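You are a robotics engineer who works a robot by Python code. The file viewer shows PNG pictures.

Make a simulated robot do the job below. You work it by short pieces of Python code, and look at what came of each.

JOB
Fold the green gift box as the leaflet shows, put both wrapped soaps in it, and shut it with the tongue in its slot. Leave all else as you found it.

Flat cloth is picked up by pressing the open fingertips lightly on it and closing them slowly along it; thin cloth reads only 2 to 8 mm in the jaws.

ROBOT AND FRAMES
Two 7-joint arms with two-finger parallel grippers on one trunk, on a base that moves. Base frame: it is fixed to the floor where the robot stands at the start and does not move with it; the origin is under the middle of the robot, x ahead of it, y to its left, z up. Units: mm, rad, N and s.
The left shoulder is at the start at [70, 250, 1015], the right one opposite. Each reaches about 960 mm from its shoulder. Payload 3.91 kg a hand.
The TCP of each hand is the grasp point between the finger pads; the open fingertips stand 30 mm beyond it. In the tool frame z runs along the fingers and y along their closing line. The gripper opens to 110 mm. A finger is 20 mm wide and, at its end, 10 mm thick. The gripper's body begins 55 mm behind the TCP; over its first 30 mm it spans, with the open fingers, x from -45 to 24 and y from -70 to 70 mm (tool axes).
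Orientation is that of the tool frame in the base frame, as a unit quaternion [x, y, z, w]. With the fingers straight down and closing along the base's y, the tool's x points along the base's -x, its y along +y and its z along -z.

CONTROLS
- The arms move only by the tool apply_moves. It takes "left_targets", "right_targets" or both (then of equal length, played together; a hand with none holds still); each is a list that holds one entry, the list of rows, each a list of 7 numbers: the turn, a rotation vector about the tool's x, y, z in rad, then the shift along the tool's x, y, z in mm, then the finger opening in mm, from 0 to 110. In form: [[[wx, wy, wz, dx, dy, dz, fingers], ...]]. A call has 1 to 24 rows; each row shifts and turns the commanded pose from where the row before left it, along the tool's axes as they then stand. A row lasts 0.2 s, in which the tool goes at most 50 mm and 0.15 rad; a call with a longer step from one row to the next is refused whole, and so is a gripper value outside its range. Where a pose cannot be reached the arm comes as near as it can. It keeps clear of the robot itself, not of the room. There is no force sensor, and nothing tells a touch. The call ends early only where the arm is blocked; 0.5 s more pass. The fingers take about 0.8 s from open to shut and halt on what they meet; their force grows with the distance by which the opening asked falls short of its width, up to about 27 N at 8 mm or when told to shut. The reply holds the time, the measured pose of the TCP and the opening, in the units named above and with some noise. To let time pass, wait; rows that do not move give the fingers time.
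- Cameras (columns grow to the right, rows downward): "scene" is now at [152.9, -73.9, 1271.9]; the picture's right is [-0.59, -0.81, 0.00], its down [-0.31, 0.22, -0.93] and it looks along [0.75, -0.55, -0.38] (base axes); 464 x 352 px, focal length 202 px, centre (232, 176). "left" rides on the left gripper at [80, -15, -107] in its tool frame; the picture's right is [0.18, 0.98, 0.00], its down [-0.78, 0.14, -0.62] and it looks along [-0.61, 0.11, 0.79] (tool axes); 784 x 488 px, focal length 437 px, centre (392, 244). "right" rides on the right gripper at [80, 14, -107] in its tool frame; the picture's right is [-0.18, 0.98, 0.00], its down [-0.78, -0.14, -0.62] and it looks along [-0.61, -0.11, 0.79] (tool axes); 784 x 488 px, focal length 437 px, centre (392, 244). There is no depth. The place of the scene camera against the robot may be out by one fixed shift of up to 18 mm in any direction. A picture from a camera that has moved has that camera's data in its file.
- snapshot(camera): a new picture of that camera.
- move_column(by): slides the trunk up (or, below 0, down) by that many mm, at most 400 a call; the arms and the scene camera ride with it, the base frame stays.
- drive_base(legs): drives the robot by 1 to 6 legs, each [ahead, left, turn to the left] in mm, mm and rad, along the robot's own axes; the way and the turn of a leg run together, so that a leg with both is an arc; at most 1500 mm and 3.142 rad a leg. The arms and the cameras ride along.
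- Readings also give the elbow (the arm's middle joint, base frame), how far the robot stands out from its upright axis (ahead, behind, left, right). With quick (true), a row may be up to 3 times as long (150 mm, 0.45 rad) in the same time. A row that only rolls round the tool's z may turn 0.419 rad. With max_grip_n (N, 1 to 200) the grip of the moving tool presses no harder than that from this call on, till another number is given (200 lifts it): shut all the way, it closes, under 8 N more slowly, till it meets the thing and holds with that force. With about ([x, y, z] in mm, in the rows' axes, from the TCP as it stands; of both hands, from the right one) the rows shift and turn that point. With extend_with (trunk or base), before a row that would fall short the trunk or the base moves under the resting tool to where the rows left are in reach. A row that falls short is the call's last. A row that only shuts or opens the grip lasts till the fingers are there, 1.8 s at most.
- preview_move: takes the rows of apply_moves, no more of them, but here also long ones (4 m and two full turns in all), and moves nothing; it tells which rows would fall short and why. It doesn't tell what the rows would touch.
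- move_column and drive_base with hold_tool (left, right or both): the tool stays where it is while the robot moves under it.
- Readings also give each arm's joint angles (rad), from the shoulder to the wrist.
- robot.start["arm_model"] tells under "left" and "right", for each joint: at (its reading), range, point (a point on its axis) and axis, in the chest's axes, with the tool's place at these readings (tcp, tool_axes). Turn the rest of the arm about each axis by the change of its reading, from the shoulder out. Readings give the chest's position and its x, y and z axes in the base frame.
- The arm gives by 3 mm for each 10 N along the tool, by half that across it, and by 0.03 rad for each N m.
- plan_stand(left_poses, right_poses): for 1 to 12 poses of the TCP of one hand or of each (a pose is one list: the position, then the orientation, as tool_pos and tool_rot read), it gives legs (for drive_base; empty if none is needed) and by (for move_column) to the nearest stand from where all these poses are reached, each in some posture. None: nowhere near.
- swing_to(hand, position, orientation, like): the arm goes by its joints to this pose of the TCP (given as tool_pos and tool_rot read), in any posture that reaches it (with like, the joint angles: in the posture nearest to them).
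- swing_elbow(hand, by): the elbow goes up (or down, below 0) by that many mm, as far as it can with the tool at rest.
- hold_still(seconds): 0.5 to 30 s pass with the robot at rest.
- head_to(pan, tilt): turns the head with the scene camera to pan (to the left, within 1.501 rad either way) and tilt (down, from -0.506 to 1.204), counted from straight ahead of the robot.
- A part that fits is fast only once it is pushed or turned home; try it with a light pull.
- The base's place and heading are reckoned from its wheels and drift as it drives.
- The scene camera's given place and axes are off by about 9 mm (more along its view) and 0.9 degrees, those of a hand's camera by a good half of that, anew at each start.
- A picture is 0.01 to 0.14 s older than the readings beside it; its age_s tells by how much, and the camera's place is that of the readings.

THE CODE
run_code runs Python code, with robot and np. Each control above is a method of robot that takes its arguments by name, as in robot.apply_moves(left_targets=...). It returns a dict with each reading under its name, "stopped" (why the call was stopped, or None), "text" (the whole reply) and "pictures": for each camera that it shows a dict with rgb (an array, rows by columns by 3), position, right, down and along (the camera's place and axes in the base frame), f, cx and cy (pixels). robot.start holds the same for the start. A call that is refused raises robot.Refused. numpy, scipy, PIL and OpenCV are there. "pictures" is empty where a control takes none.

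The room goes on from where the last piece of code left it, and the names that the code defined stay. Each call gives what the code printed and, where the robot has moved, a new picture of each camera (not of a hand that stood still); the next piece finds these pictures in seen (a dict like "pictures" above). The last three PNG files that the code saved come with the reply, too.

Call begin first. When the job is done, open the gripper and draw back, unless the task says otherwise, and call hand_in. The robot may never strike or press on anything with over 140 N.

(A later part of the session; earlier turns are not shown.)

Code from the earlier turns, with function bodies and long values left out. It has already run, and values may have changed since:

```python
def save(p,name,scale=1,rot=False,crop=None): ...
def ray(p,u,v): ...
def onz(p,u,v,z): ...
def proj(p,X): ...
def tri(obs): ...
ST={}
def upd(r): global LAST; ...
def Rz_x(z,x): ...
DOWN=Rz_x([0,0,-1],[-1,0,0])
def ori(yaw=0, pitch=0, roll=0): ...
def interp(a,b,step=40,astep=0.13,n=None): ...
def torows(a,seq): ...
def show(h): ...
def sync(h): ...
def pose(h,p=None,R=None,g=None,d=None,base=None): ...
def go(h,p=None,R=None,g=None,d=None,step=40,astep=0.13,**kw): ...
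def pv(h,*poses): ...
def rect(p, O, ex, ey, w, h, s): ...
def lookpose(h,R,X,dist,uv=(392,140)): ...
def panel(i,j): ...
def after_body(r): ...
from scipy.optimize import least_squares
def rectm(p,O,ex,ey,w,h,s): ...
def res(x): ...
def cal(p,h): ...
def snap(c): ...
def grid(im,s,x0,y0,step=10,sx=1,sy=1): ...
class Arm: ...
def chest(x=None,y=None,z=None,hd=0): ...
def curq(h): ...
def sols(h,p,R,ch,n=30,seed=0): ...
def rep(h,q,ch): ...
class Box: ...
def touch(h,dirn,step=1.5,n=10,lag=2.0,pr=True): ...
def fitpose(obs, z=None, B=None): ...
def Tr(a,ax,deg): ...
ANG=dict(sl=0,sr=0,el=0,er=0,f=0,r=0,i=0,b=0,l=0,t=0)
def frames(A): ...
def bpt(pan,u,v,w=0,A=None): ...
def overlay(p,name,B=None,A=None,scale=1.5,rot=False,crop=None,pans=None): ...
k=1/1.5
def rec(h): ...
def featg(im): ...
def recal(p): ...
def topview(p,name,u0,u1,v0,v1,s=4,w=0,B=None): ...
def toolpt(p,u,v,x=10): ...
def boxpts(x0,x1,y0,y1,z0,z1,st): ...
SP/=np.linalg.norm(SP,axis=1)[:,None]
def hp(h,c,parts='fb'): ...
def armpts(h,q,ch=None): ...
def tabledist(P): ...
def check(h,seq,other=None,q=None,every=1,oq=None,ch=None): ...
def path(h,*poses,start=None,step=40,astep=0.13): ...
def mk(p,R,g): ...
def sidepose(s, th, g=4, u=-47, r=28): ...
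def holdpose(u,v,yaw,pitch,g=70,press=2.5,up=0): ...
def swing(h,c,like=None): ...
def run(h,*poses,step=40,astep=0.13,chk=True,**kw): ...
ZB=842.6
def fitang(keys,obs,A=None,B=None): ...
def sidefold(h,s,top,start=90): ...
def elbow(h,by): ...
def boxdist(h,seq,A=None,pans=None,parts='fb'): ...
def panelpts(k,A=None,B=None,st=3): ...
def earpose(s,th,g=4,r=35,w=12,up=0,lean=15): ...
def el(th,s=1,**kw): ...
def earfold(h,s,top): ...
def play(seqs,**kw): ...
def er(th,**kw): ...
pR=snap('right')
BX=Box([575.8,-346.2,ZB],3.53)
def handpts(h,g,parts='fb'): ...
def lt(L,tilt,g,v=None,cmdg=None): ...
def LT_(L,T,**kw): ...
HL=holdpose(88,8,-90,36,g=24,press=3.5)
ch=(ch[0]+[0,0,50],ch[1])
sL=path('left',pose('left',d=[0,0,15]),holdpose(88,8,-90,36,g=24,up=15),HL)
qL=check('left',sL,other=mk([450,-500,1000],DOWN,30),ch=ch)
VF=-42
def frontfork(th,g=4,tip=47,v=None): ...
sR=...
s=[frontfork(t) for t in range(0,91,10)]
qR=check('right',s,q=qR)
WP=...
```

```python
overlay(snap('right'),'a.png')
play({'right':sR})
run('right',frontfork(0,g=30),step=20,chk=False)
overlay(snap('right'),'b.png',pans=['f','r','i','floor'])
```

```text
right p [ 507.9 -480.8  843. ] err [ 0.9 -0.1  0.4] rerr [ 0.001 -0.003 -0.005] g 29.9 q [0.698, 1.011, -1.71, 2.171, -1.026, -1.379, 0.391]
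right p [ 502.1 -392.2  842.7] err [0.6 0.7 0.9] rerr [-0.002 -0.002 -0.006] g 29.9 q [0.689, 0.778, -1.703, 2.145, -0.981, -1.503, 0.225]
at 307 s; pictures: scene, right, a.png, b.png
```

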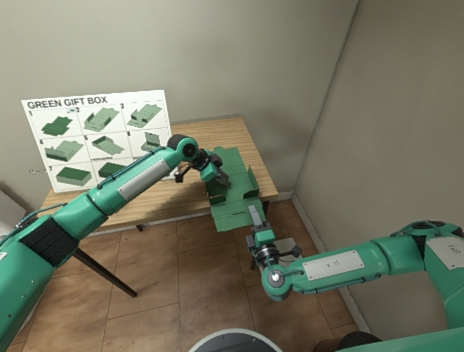

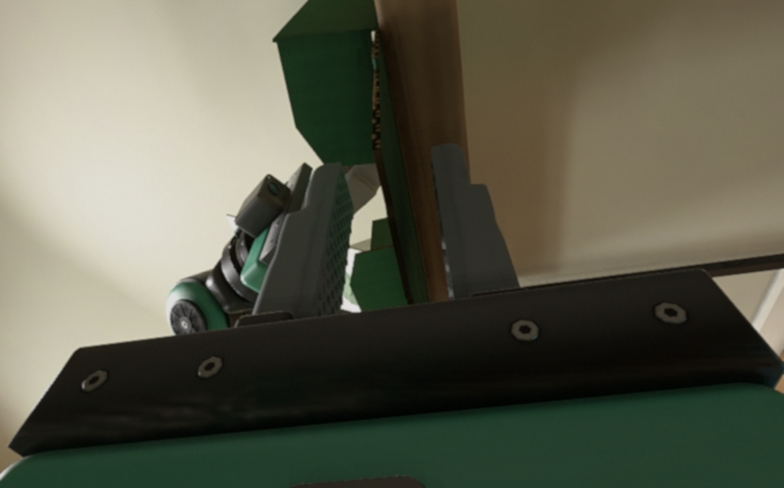

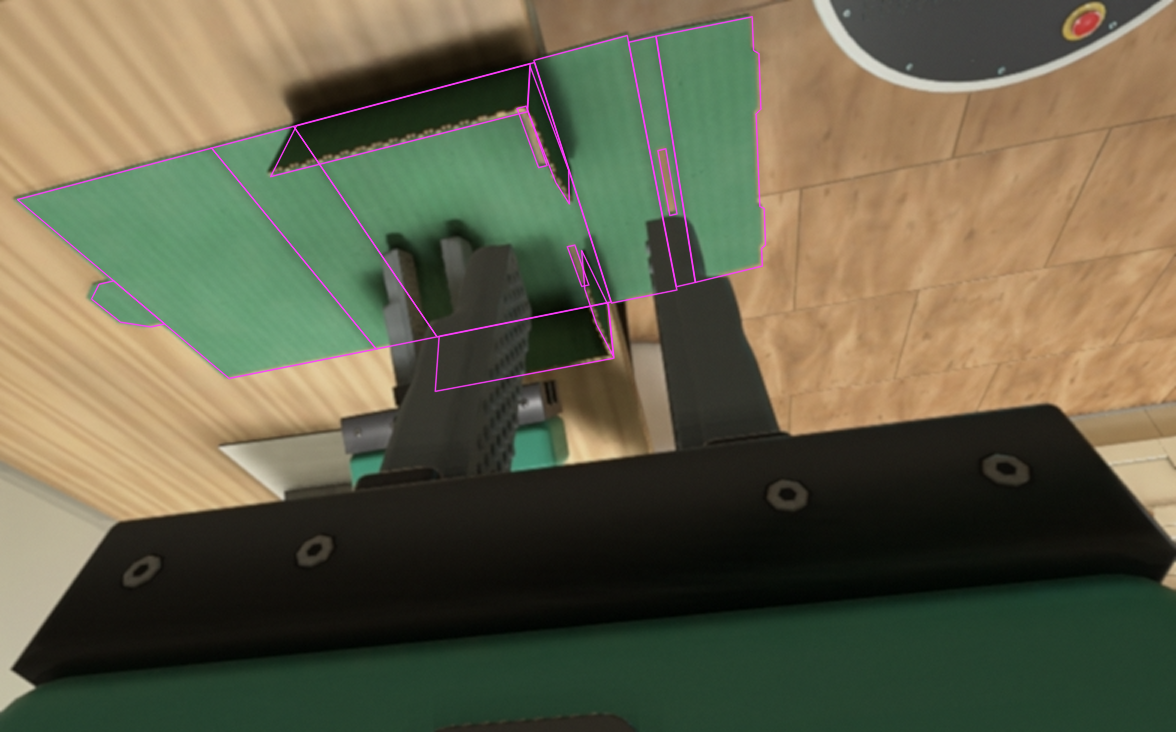

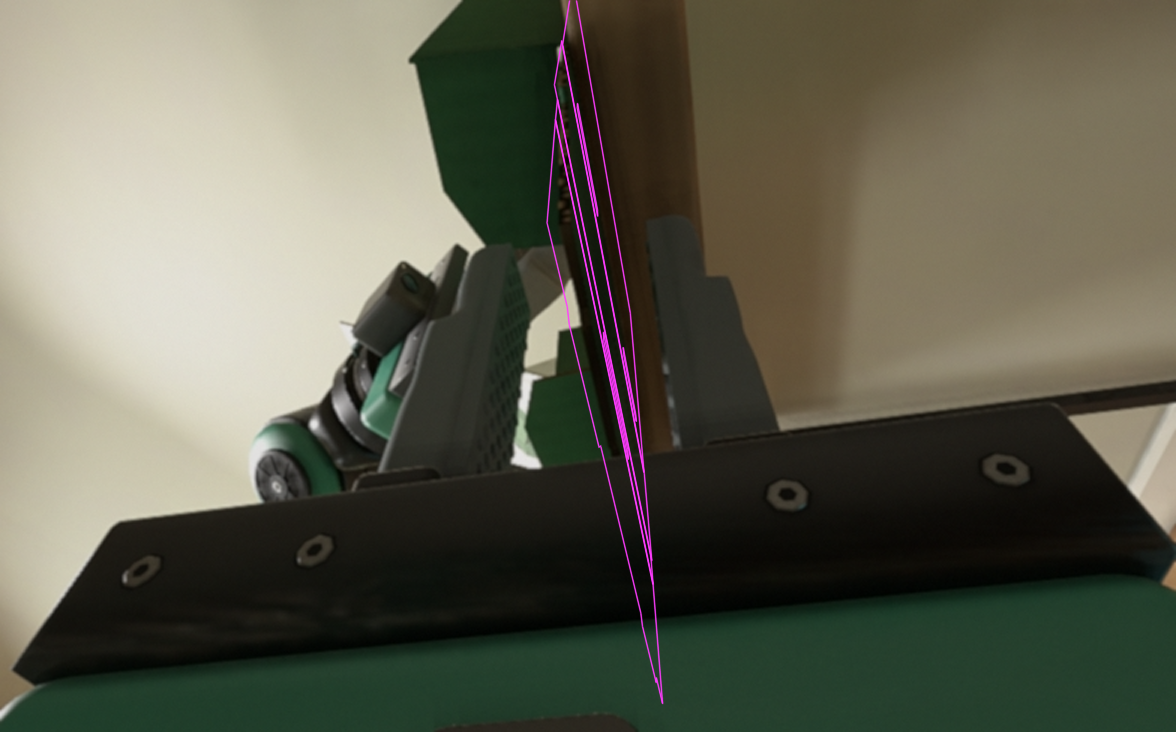

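```python
play({'right':[frontfork(0,g=4)]})
play({'right':[frontfork(t,tip=47+t/45) for t in range(5,91,5)]})
overlay(snap('right'),'a.png',A=dict(ANG,f=90));overlay(snap('left'),'b.png',A=dict(ANG,f=90))
```

```text
right p [ 502.  -391.9  843. ] err [0.5 1.  1.1] rerr [-0.    -0.    -0.006] g 3.4 q [0.688, 0.777, -1.702, 2.145, -0.979, -1.503, 0.225]
right p [ 579.  -387.2  922. ] err [0.6 0.9 1.1] rerr [-0.004  0.004  0.002] g 4.2 q [1.166, 0.639, -1.21, 1.861, 1.285, -1.766, -0.473]
at 312 s; pictures: scene, right, a.png, b.png
```

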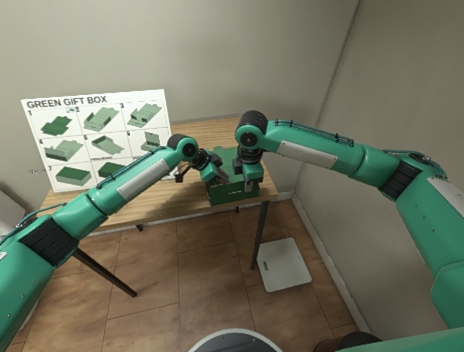

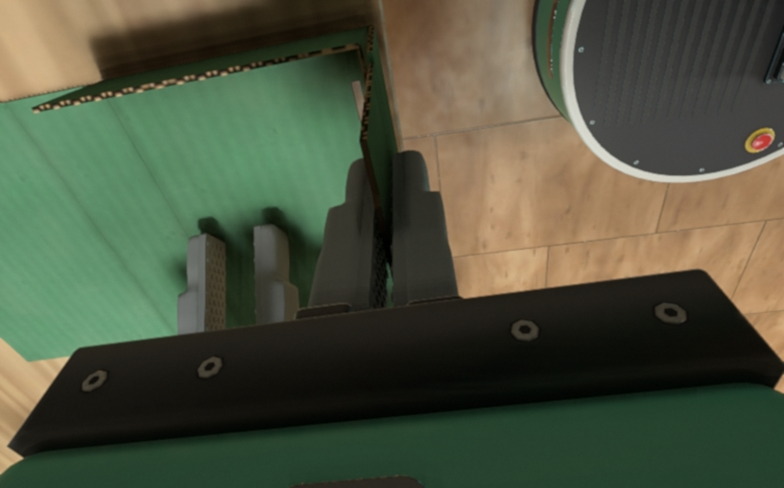

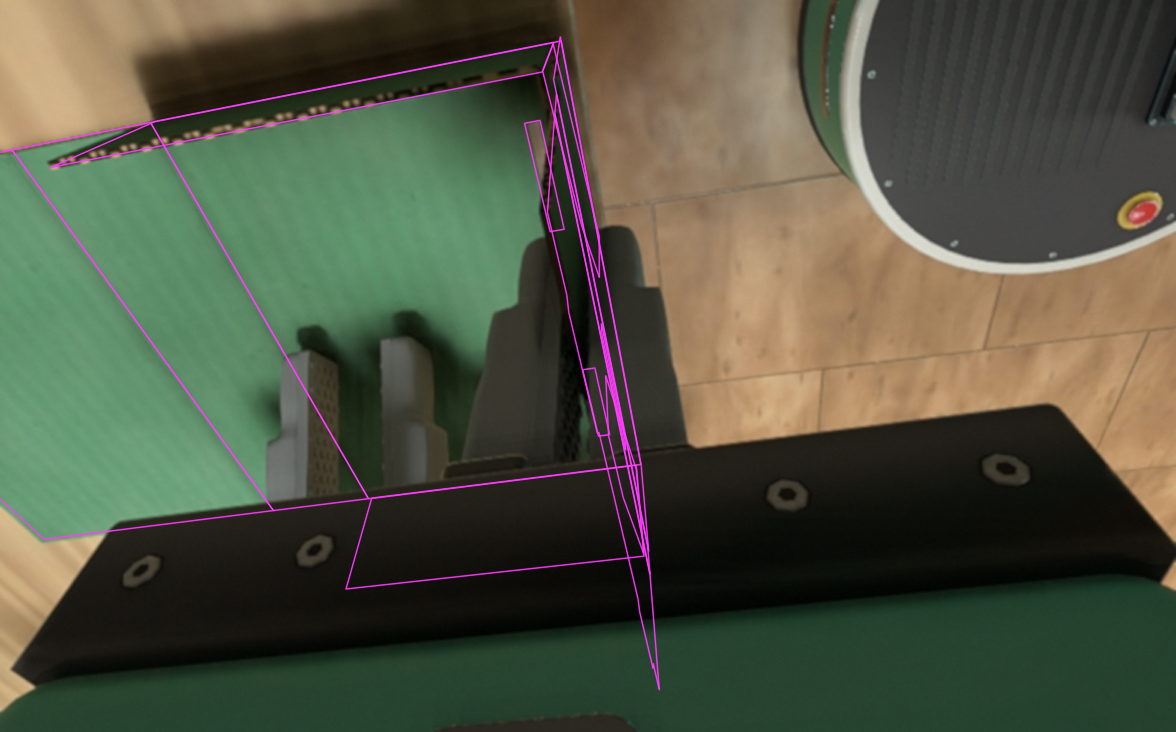

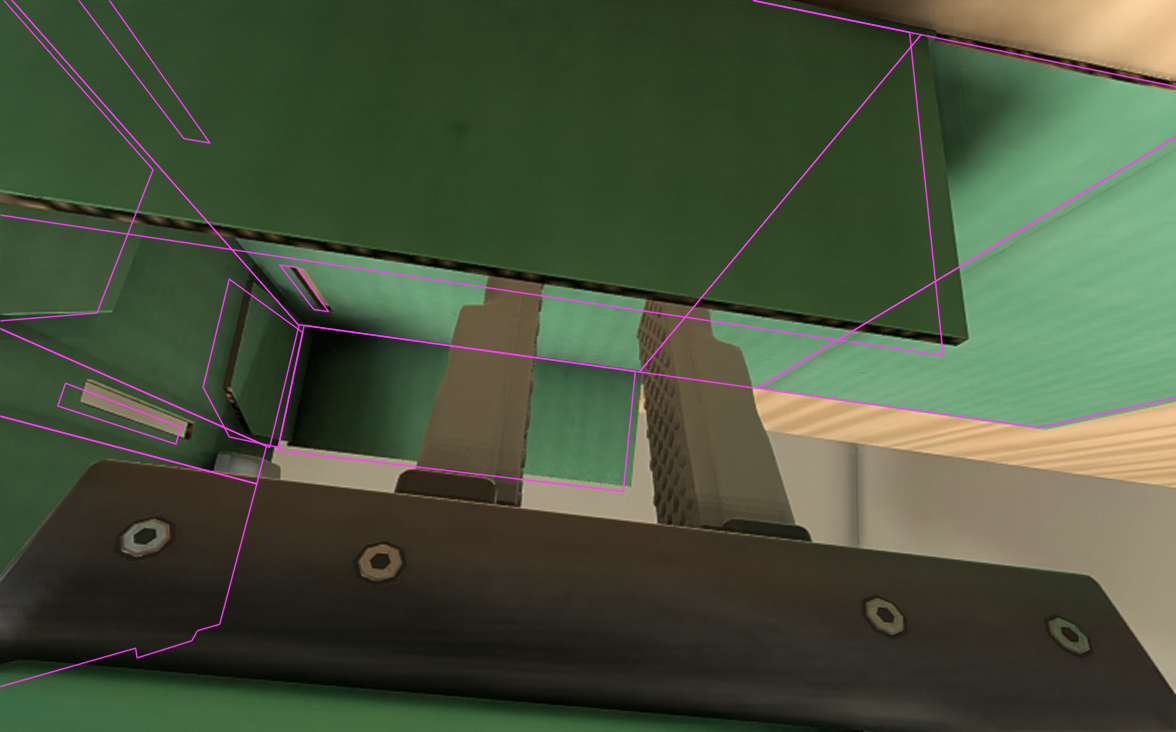

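```python
play({'right':[frontfork(t,tip=49) for t in range(84,53,-6)]+[frontfork(50,tip=49,g=12),frontfork(48,tip=49,g=24),frontfork(48,tip=49,g=36),frontfork(48,tip=49,g=36)]})
pR=snap('right');overlay(pR,'a.png',A=dict(ANG,f=48))
```

```text
right p [ 524.8 -390.9  901.5] err [-0.8  0.5  0.9] rerr [-0.004 -0.005 -0.004] g 35.6 q [0.998, 0.799, -1.396, 2.34, 0.382, -1.56, -0.155]
at 314 s; pictures: scene, right, a.png
```

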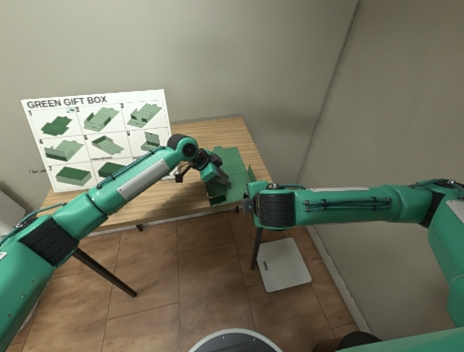

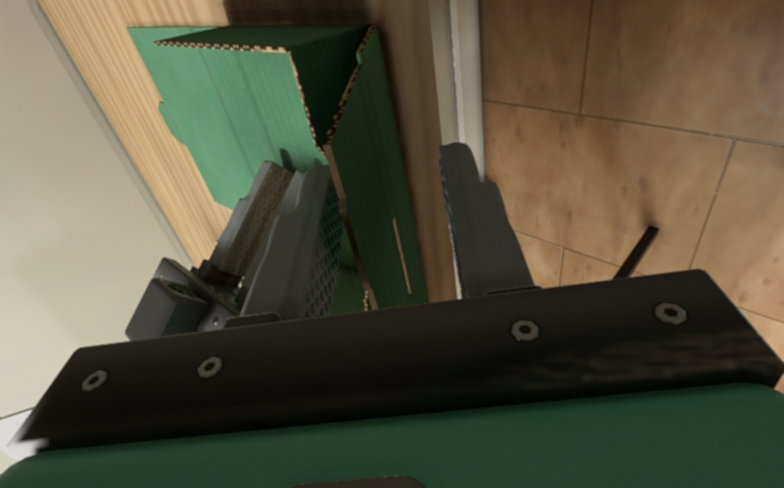

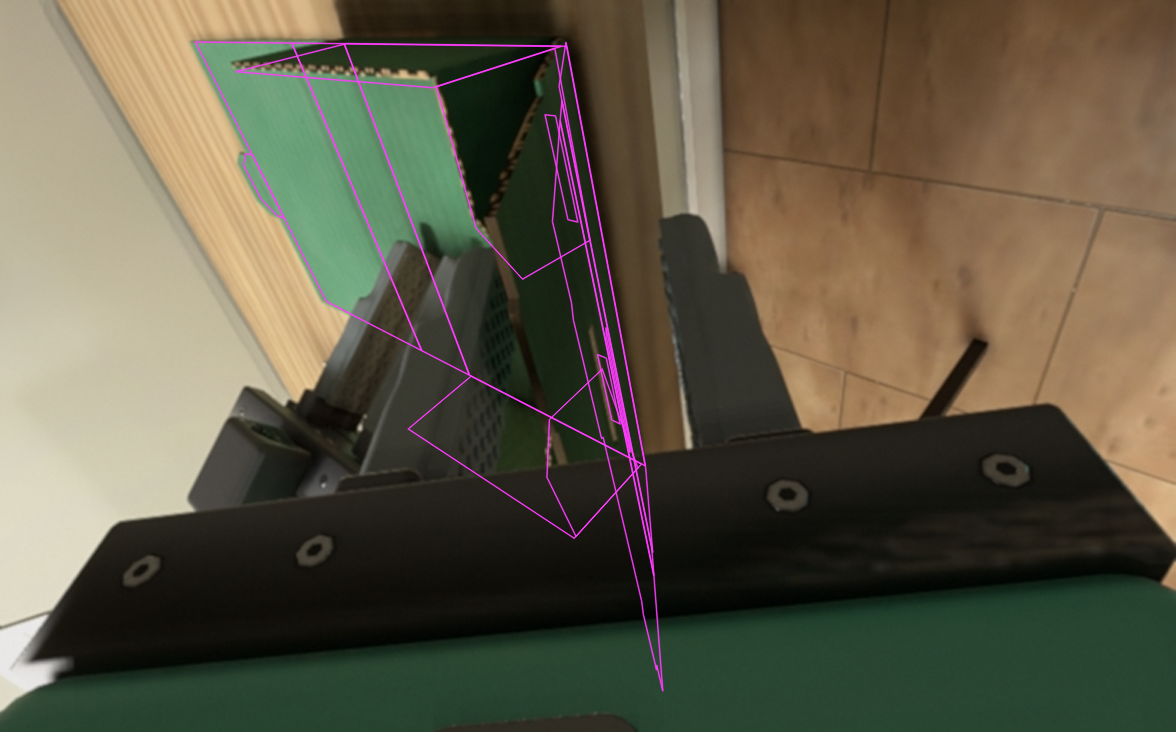

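```python
A=fitang(['f','r'],[(pR,(361,53),'f',(-42,-82,-0.7)),(pR,(324,148),'i',(-95,-76,-0.7))],dict(ANG,f=48))
s=path('right',frontfork(48,tip=49,g=36,v=-108),lt((-72,48),42,41,v=-108),lt((-72,48),42,41),step=25);check('right',s);boxdist('right',s[2:],A=A,pans=['f','r','i','sr','er'])
play({'right':s})
WP=[lt((-45,68),42,41),lt((-15,74),42,41),lt((14,71),40,41)]
play({'right':path('right',*WP,step=6)})
pR=snap('right');overlay(pR,'a.png',A=dict(ANG,f=90,r=21,i=15))
```

```text
{'f': 53.5, 'r': 2.3} [1.1 6.  0.6 5.4]
right: ikerr 0.0 margin 0.02 other 93 leaflet 284 table 50 rwall 80 bwall 536 end q=[ 0.94  0.83 -1.42  2.46  0.31 -1.63 -0.1 ] m=0.05 elbow=[ 337. -772. 1008.] wrist=[ 344. -402. 1041.]
right {'f': 22, 'r': 23, 'i': 20, 'sr': 22, 'er': 23}
right p [ 470.4 -394.2  901.3] err [-0.5  0.5  1.8] rerr [-0.004 -0.002 -0.004] g 40.8 q [0.934, 0.815, -1.422, 2.475, 0.305, -1.662, -0.099]
right p [ 556.9 -390.5  925.7] err [-0.2 -1.1  1.9] rerr [0.    0.001 0.   ] g 40.1 q [1.054, 0.78, -1.323, 2.271, 0.527, -1.553, -0.229]
at 320 s; pictures: scene, right, a.png
```

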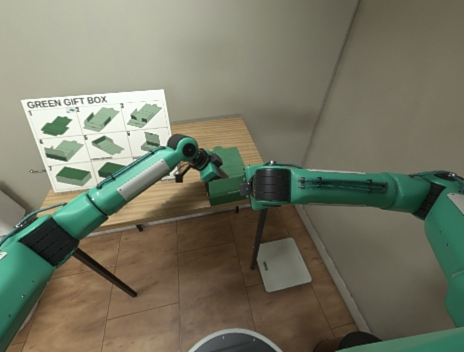

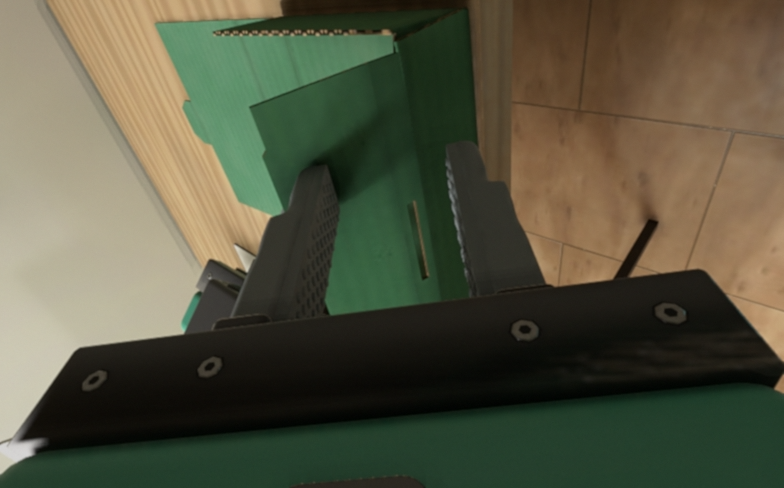

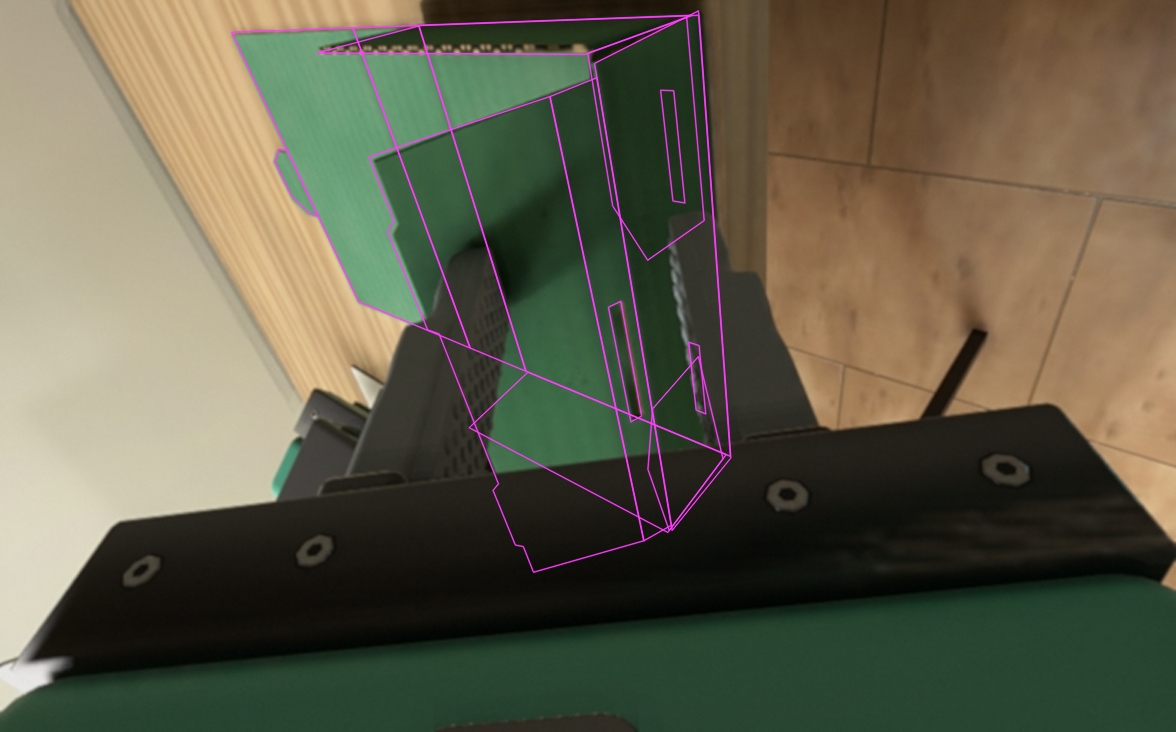

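```python
play({'right':path('right',lt((30,57),30,41),lt((37,42),17,41),step=4,astep=0.06)})
pR=snap('right');overlay(pR,'a.png',A=dict(ANG,f=90,r=68,i=28))
play({'right':path('right',lt((38,28),9,41),step=4,astep=0.06)})
pR=snap('right');overlay(pR,'b.png',A=dict(ANG,f=90,r=88,i=30));overlay(snap('left'),'c.png',A=dict(ANG,f=90,r=88,i=30))
```

```text
right p [ 586.3 -387.3  909.3] err [-0.5  0.3  1.5] rerr [-0.003 -0.002 -0.005] g 40.9 q [1.119, 0.695, -1.248, 2.005, 0.986, -1.618, -0.405]
right p [ 591.9 -386.1  900.5] err [0.6 1.2 3. ] rerr [-0.005 -0.007 -0.001] g 40.9 q [1.126, 0.661, -1.239, 1.911, 1.101, -1.658, -0.459]
at 323 s; pictures: scene, right, a.png, b.png, c.png
```

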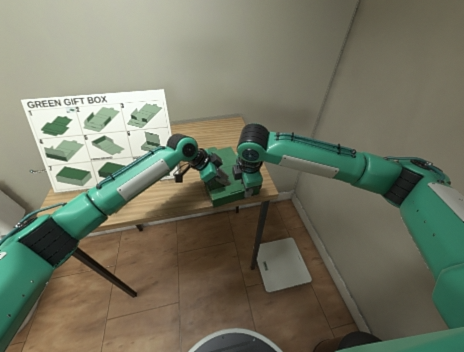

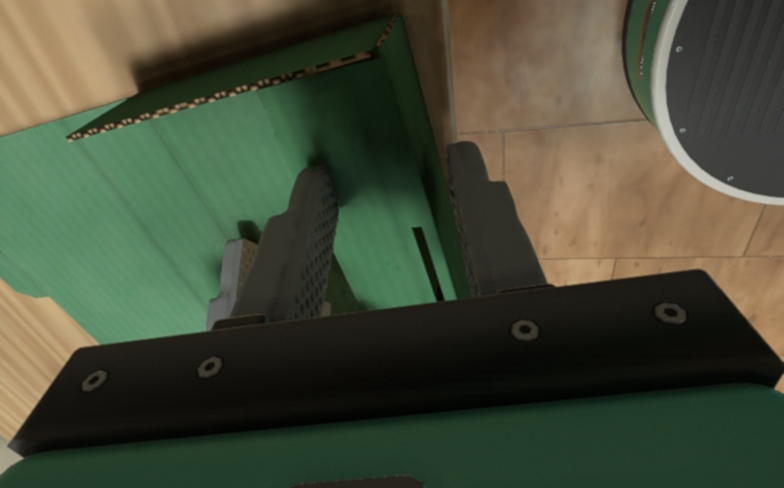

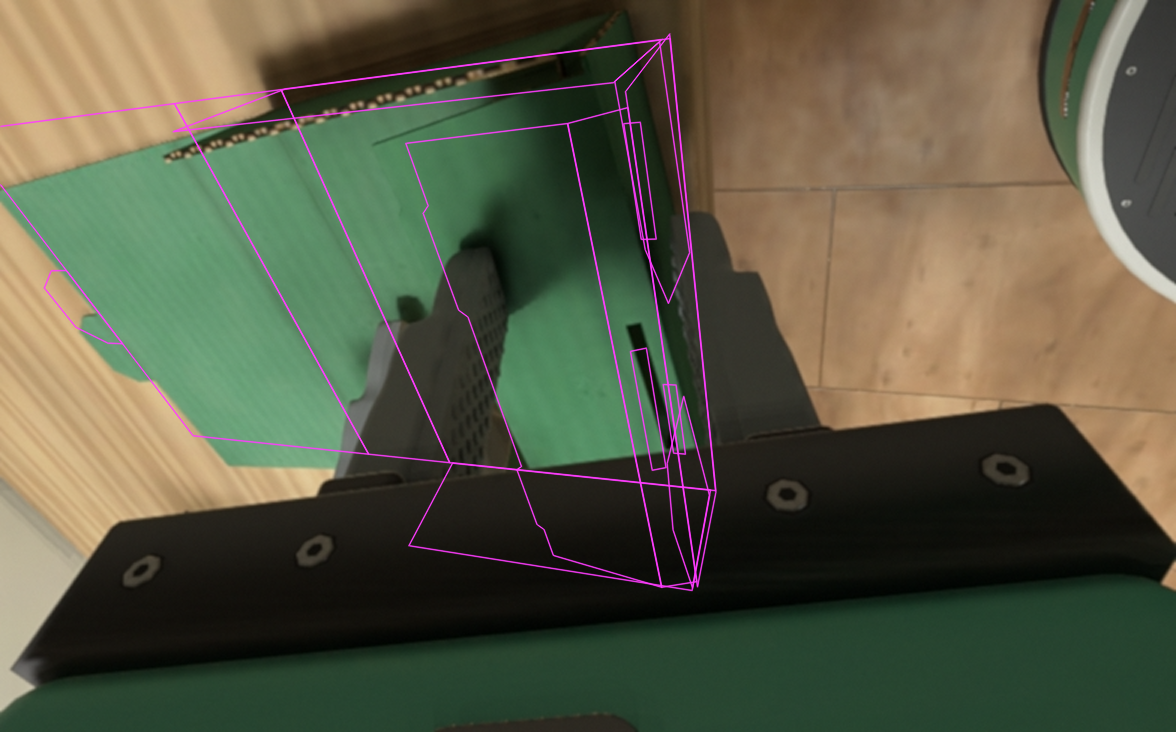

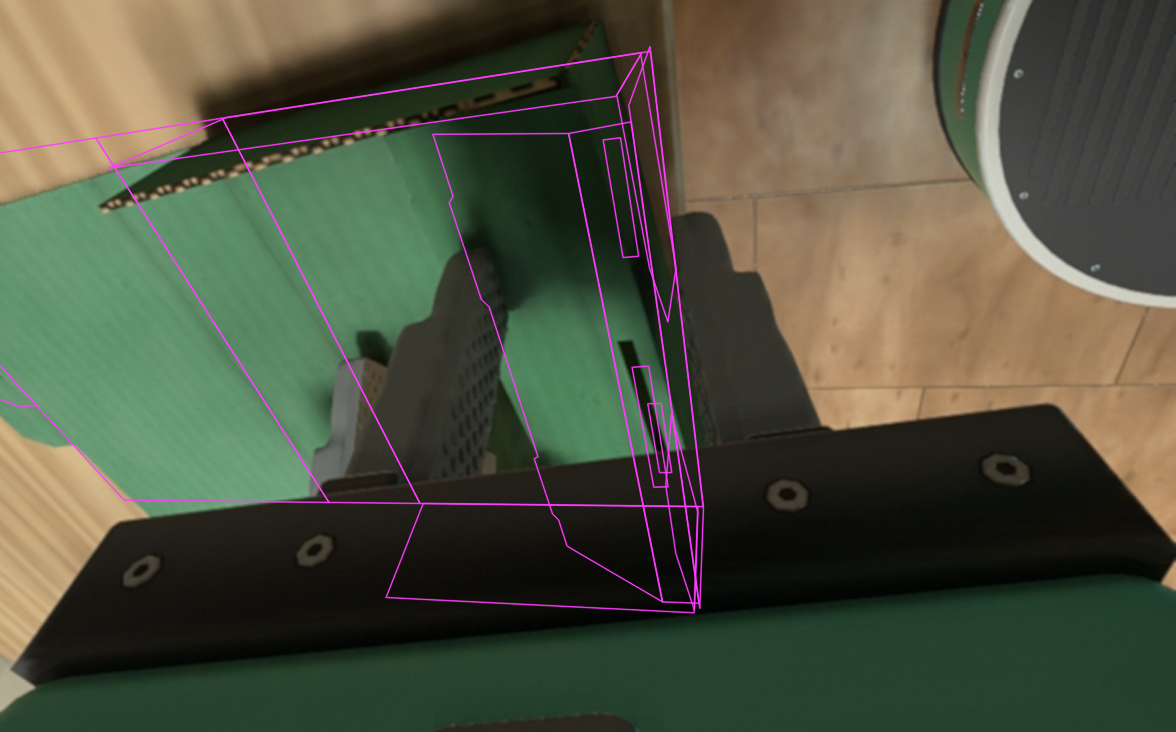

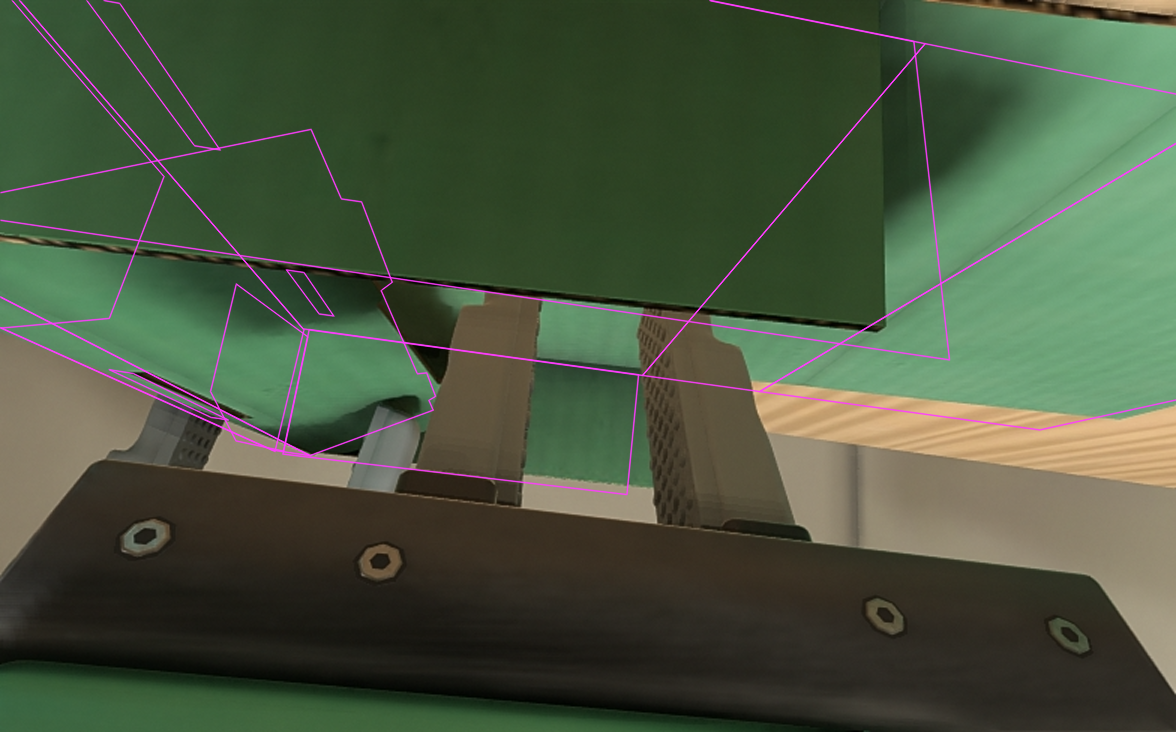

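```python
def fitall(keys,obs,A=None,B=None,prior=None):
    A=dict(A or ANG);B=B or BX;A0=dict(A)
    def f(x):
        A.update(zip(keys,x[3:]));b=Box([x[0],x[1],B.o[2]],x[2])
        return np.concatenate([proj(p,b.P(bpt(pan,*X,A=A)))-uv for p,uv,pan,X in obs]+[[(A[k]-A0[k])/(prior or 30) for k in keys]])
    s=least_squares(f,[B.o[0],B.o[1],B.yaw]+[A[k] for k in keys]);A.update(zip(keys,map(float,s.x[3:])))
    print('pose',np.round(s.x[:3],1),{k:round(A[k],1) for k in keys},np.round(s.fun[:2*len(obs)],1));return Box([s.x[0],s.x[1],B.o[2]],s.x[2]),A
pL=snap('left')
BX,A=fitall(['sr','sl','f'],[(pR,(598*k,20*k),'f',(0,-82,-0.7)),(pR,(102*k,208*k),'sr',(117,-123.5,-0.7)),(pR,(205*k,140*k),'floor',(117,-82,0)),(pR,(626*k,342*k),'r',(-48,-21.5,-1.5)),(pL,(882*k,328*k),'sl',(117,123.5,-0.7)),(pL,(1118*k,419*k),'l',(275,-81,0))],dict(ANG,f=90,r=88,i=30))
overlay(pR,'b.png',A=A)
print(BX.L(ST['right']['p']),BX.L(ST['left']['p']))
```

```text
pose [ 577.1 -354.5   10.5] {'sr': 90.9, 'sl': 86.6, 'f': 88.2} [ 2.1 -3.  -1.9  1.5  1.   0.2  0.1  1.9  0.4  0.4  0.8  0.4]
[  8.791 -33.725  57.9  ] [90.851 18.039 29.8  ]
at 323 s; pictures: b.png
```

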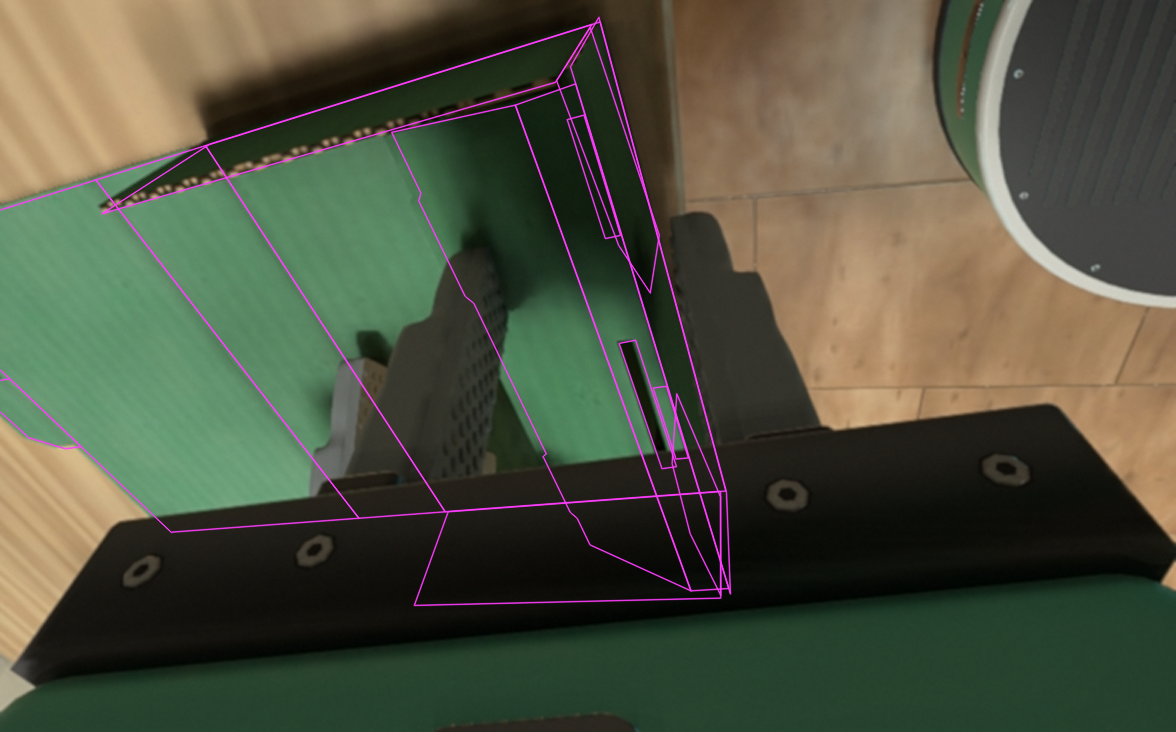

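```python
VF=-34
play({'right':path('right',lt((35,27),8,41),step=3,astep=0.04)})
for L,tl,g in[((33,22),6,37),((30,18),4,33),((26,15),3,29)]:
    play({'right':[lt(L,tl,g)]*2},verbose=False)
show('right')
pR=snap('right');overlay(pR,'a.png',A=dict(A,r=95,i=58));save(snap('left'),'c.png',1.5)
```

```text
right p [ 593.9 -386.1  899.2] err [ 0.3 -0.   2.2] rerr [-0.004 -0.003 -0.003] g 40.9 q [1.133, 0.661, -1.243, 1.89, 1.134, -1.641, -0.592]
right p [ 593.7 -387.2  889. ] err [ 0.6 -1.   1.7] rerr [-0.001 -0.005 -0.001] g 29.3 q [1.131, 0.639, -1.248, 1.831, 1.19, -1.672, -0.62]
at 326 s; pictures: scene, right, a.png, c.png
```

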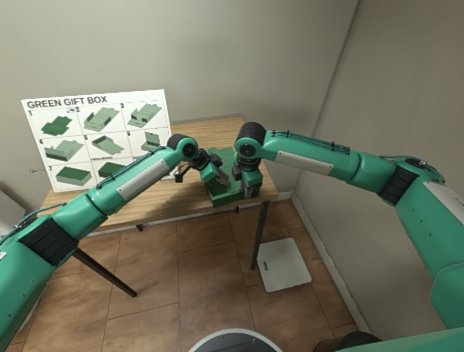

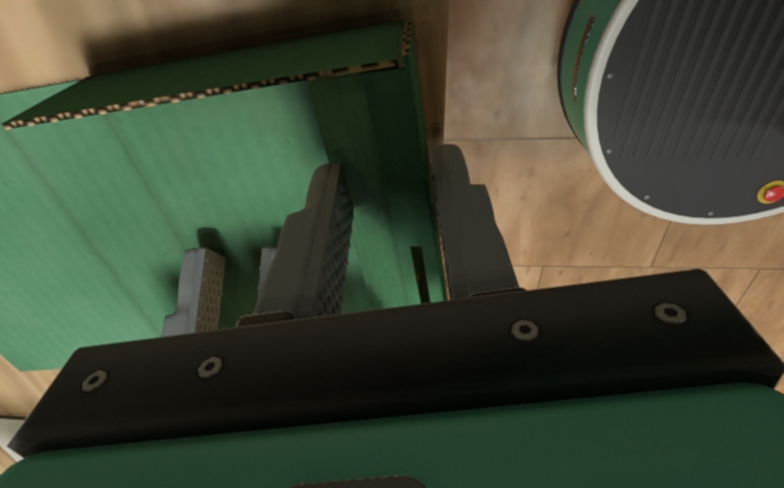

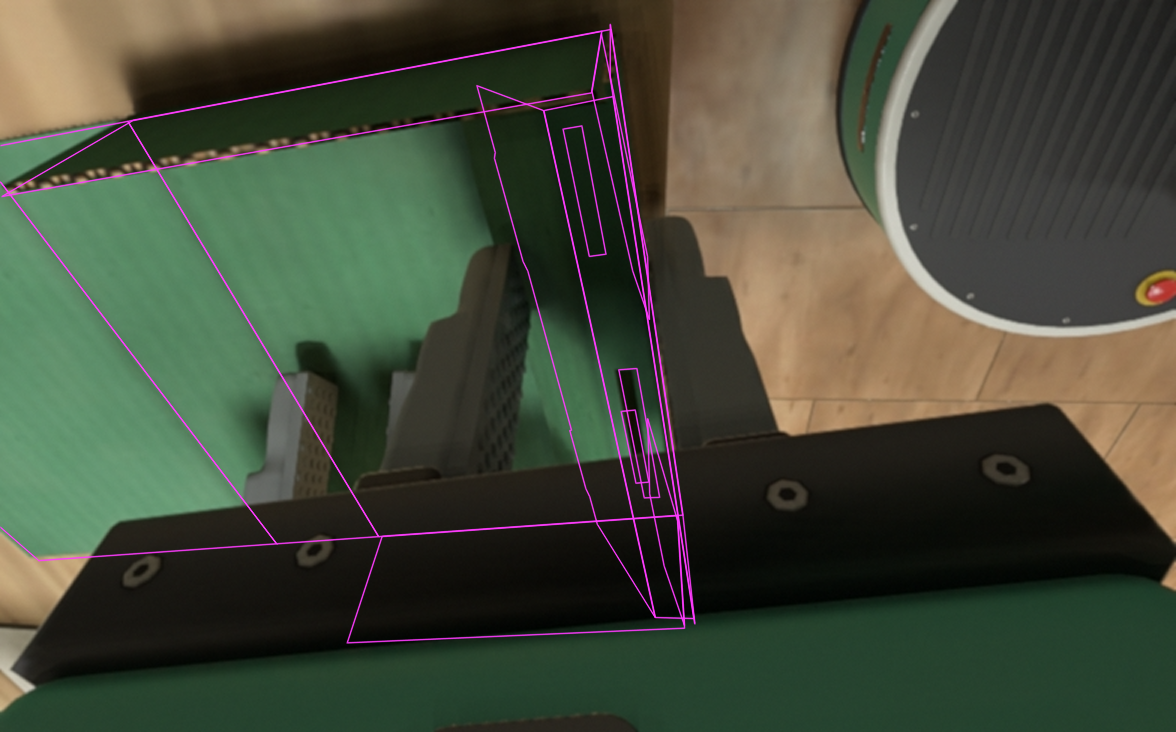

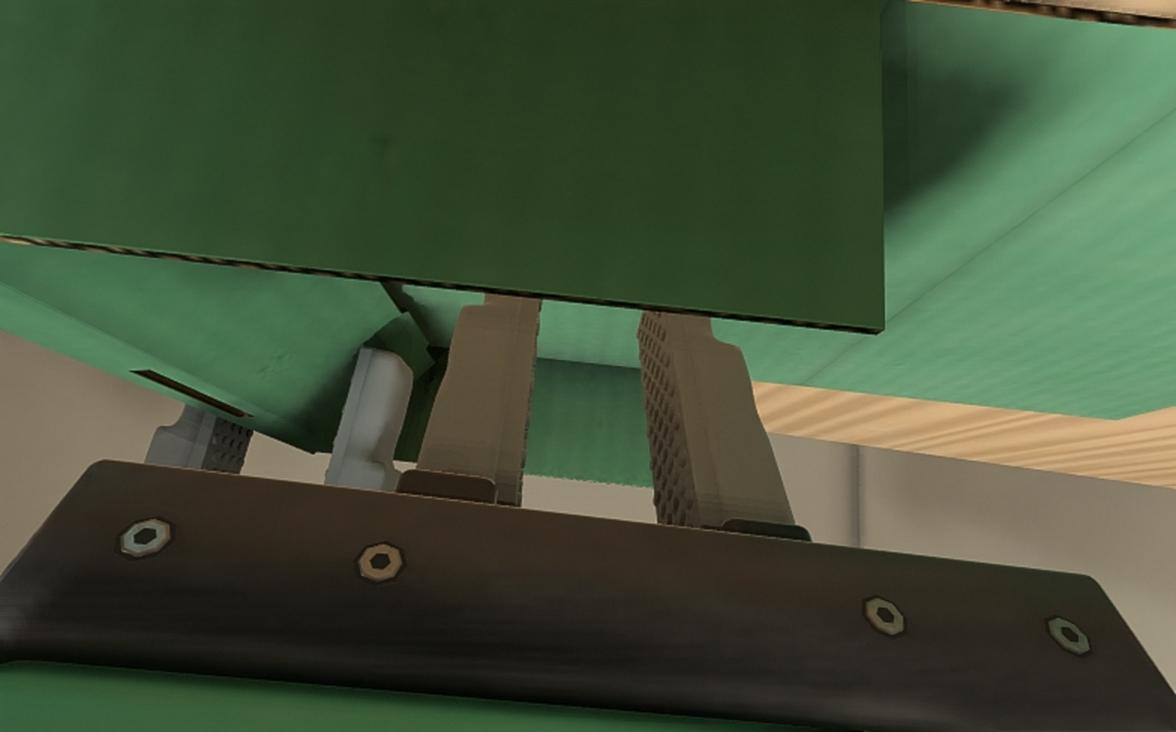

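```python
for L,tl,g in[((22.5,13),2,25),((19,12),1,21)]:
    play({'right':[lt(L,tl,g)]*2},verbose=False)
show('right');save(snap('left'),'a.png',2.5,crop=(0,120,400,340))
for L,tl,g in[((15.5,11),0,17),((12.5,10),0,13)]:
    play({'right':[lt(L,tl,g)]*3},verbose=False);show('right')
pR=snap('right');overlay(pR,'b.png',A=dict(A,f=90,r=90,i=90));save(snap('left'),'c.png',2.5,crop=(0,120,400,340))
```

```text
right p [ 592.1 -386.6  888.7] err [ 1.  -0.1  3.8] rerr [ 0.002 -0.005 -0.006] g 23.7 q [1.129, 0.634, -1.246, 1.817, 1.216, -1.686, -0.623]
right p [ 591.7 -387.   887.4] err [ 1.5 -0.3  3.3] rerr [ 0.005 -0.022 -0.006] g 22.5 q [1.129, 0.634, -1.244, 1.819, 1.216, -1.688, -0.621]
right p [ 591.4 -387.1  887.4] err [ 2.2 -0.2  4.3] rerr [ 0.004 -0.029 -0.008] g 22.0 q [1.129, 0.634, -1.246, 1.82, 1.213, -1.686, -0.62]
at 328 s; pictures: scene, right, a.png, b.png, c.png
```

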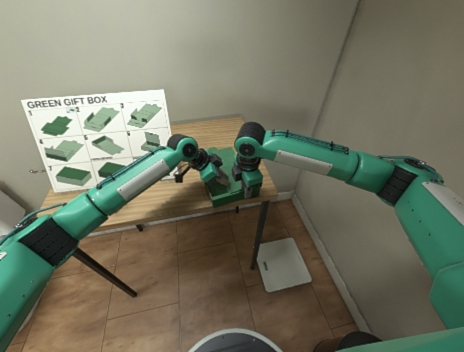

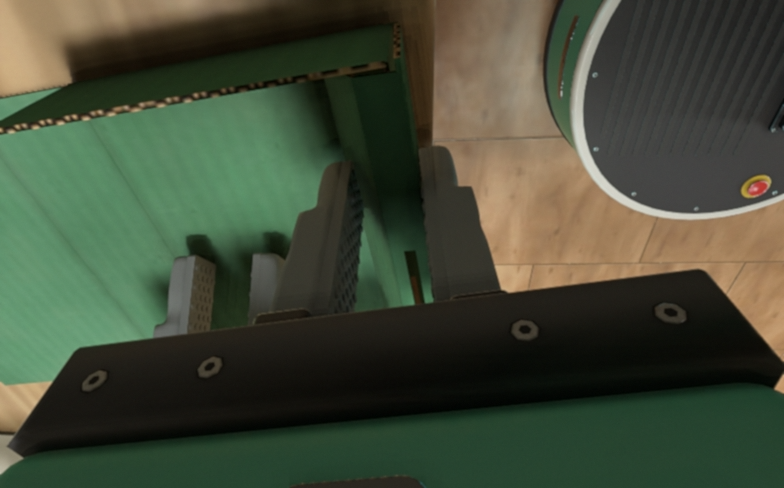

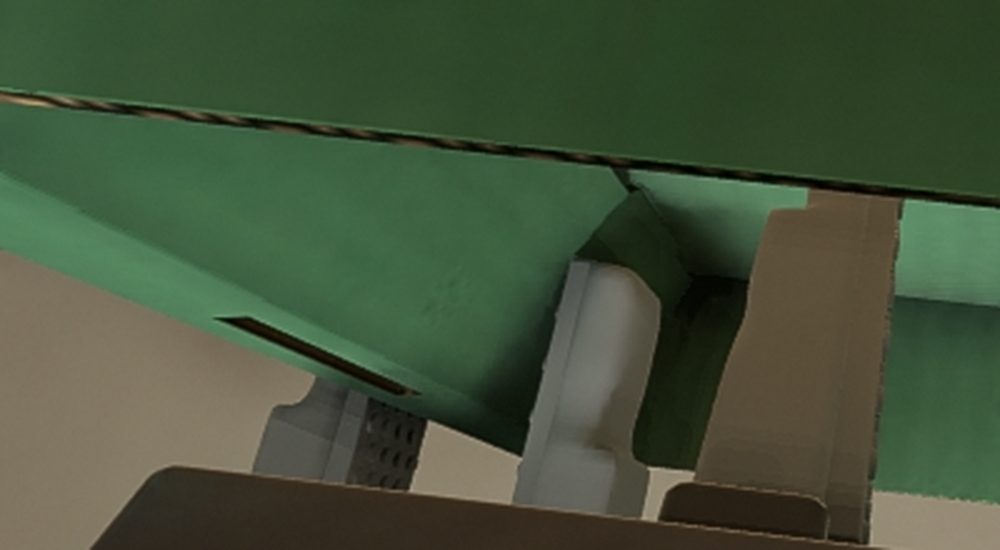

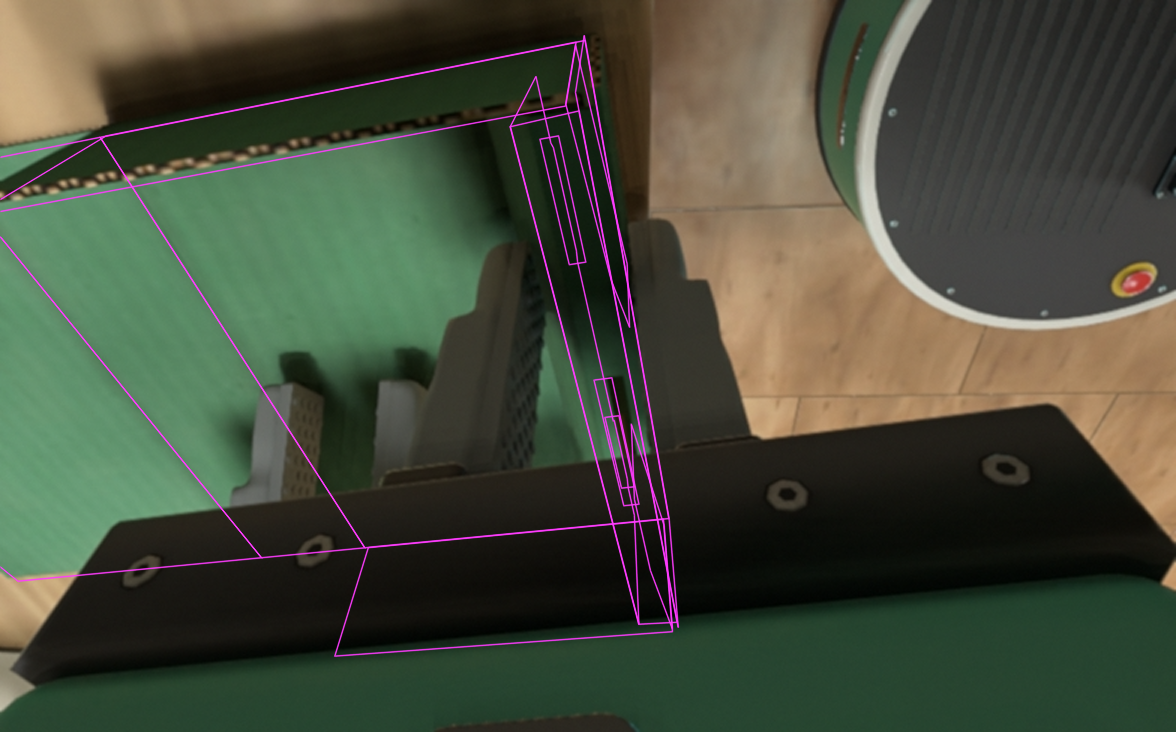

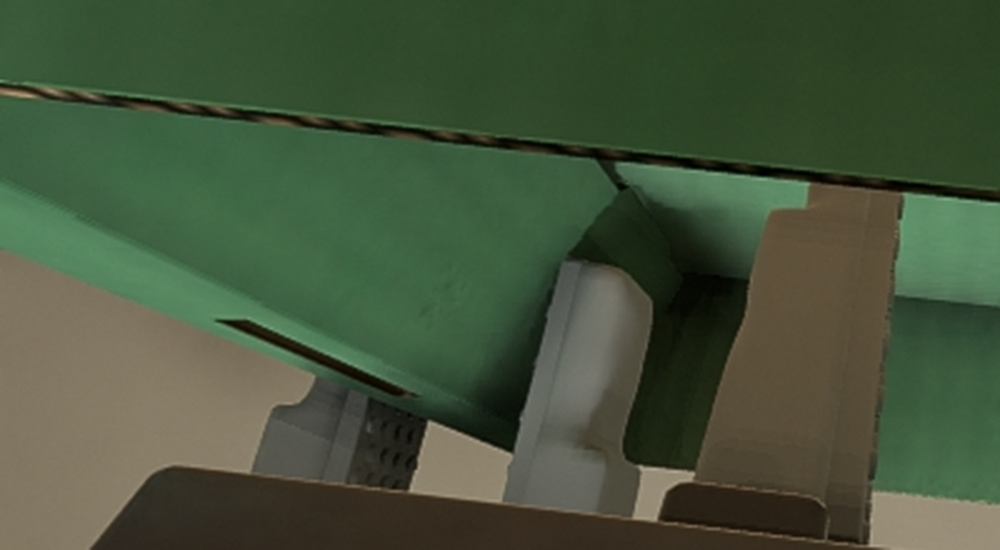

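```python
def tl_(T,tilt,g,cmdg):
    t=np.radians(tilt);return lt((T[0]+g*np.cos(t),T[1]+g*np.sin(t)),tilt,g,cmdg=cmdg)
print(BX.L(ST['right']['p']+ST['right']['R'].apply([0,11,30.5])),BX.L(ST['right']['p']+ST['right']['R'].apply([0,-11,30.5])))
play({'right':[tl_((-2.5,14),2,22,19)]*2})
for tl,g,cg in[(5,20,16),(8,18,13),(11,16,13)]:
    play({'right':[tl_((-2.5,14),tl,g,cg)]*3})
save(snap('left'),'c.png',2.5,crop=(0,120,400,340))
```

```text
[ -1.972 -34.569  13.987] [ 20.018 -34.753  14.64 ]
right p [ 590.5 -387.6  887.7] err [-0.1 -1.   0.2] rerr [ 0.    -0.005 -0.004] g 21.2 q [1.127, 0.637, -1.244, 1.829, 1.206, -1.682, -0.616]
right p [ 589.1 -387.9  889.5] err [ 1.1 -0.8  1.6] rerr [-0.004  0.    -0.005] g 19.1 q [1.136, 0.658, -1.265, 1.868, 1.173, -1.648, -0.595]
right p [ 586.1 -389.8  888. ] err [ 0.7 -2.2 -0.1] rerr [-0.004  0.003 -0.004] g 17.0 q [1.126, 0.674, -1.267, 1.908, 1.126, -1.623, -0.574]
right p [ 582.7 -388.6  888.5] err [-0.1 -0.5  0.4] rerr [-0.006  0.006 -0.004] g 15.4 q [1.117, 0.689, -1.271, 1.944, 1.084, -1.6, -0.557]
at 333 s; pictures: scene, right, c.png
```

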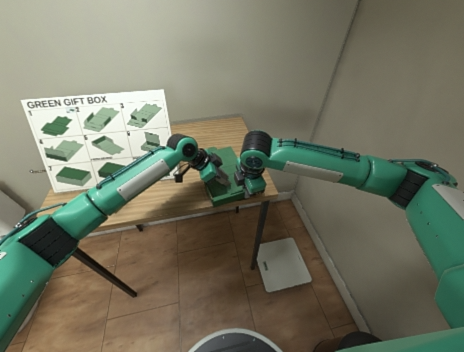

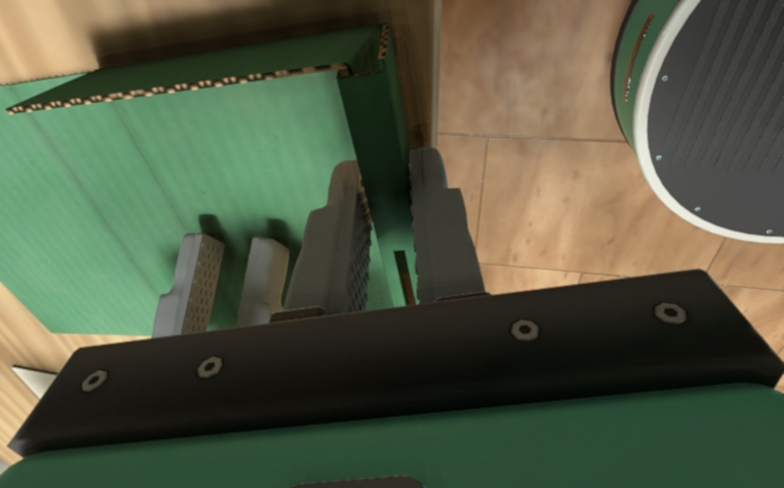

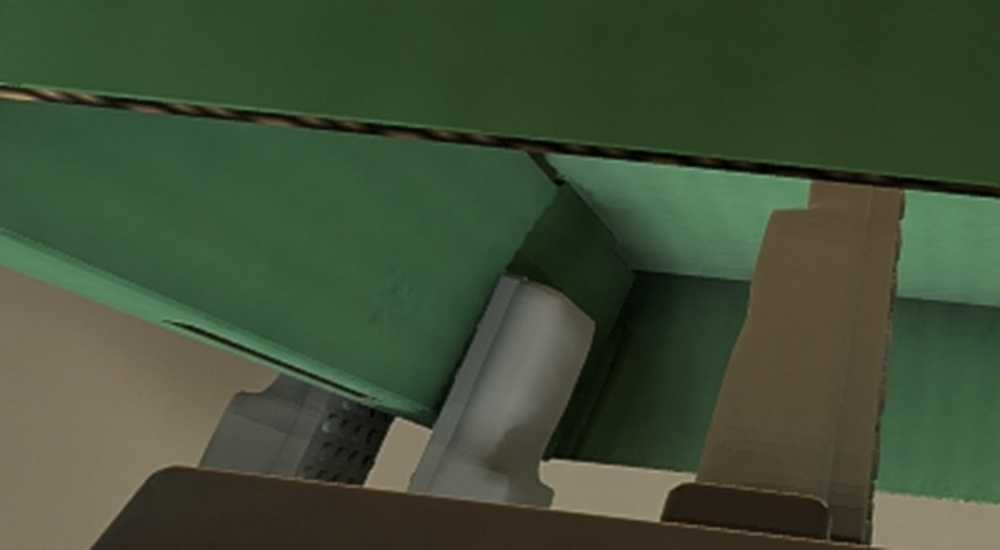

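```python
for tl,g,cg in[(13,14,9),(13,13.5,9)]:
    play({'right':[tl_((-2.5,14),tl,g,cg)]*3})
save(snap('left'),'a.png',2.5,crop=(0,120,400,340))
save(snap('right'),'b.png',3,crop=(250,0,520,320))
```

```text
right p [ 580.9 -388.8  887.5] err [ 0.1 -0.4 -0.4] rerr [-0.007  0.01  -0.001] g 13.7 q [1.11, 0.7, -1.274, 1.967, 1.052, -1.588, -0.543]
right p [ 580.9 -388.8  887.5] err [ 0.3 -0.3 -0.3] rerr [-0.009  0.011 -0.004] g 13.7 q [1.11, 0.698, -1.274, 1.967, 1.052, -1.588, -0.543]
at 334 s; pictures: scene, a.png, b.png
```

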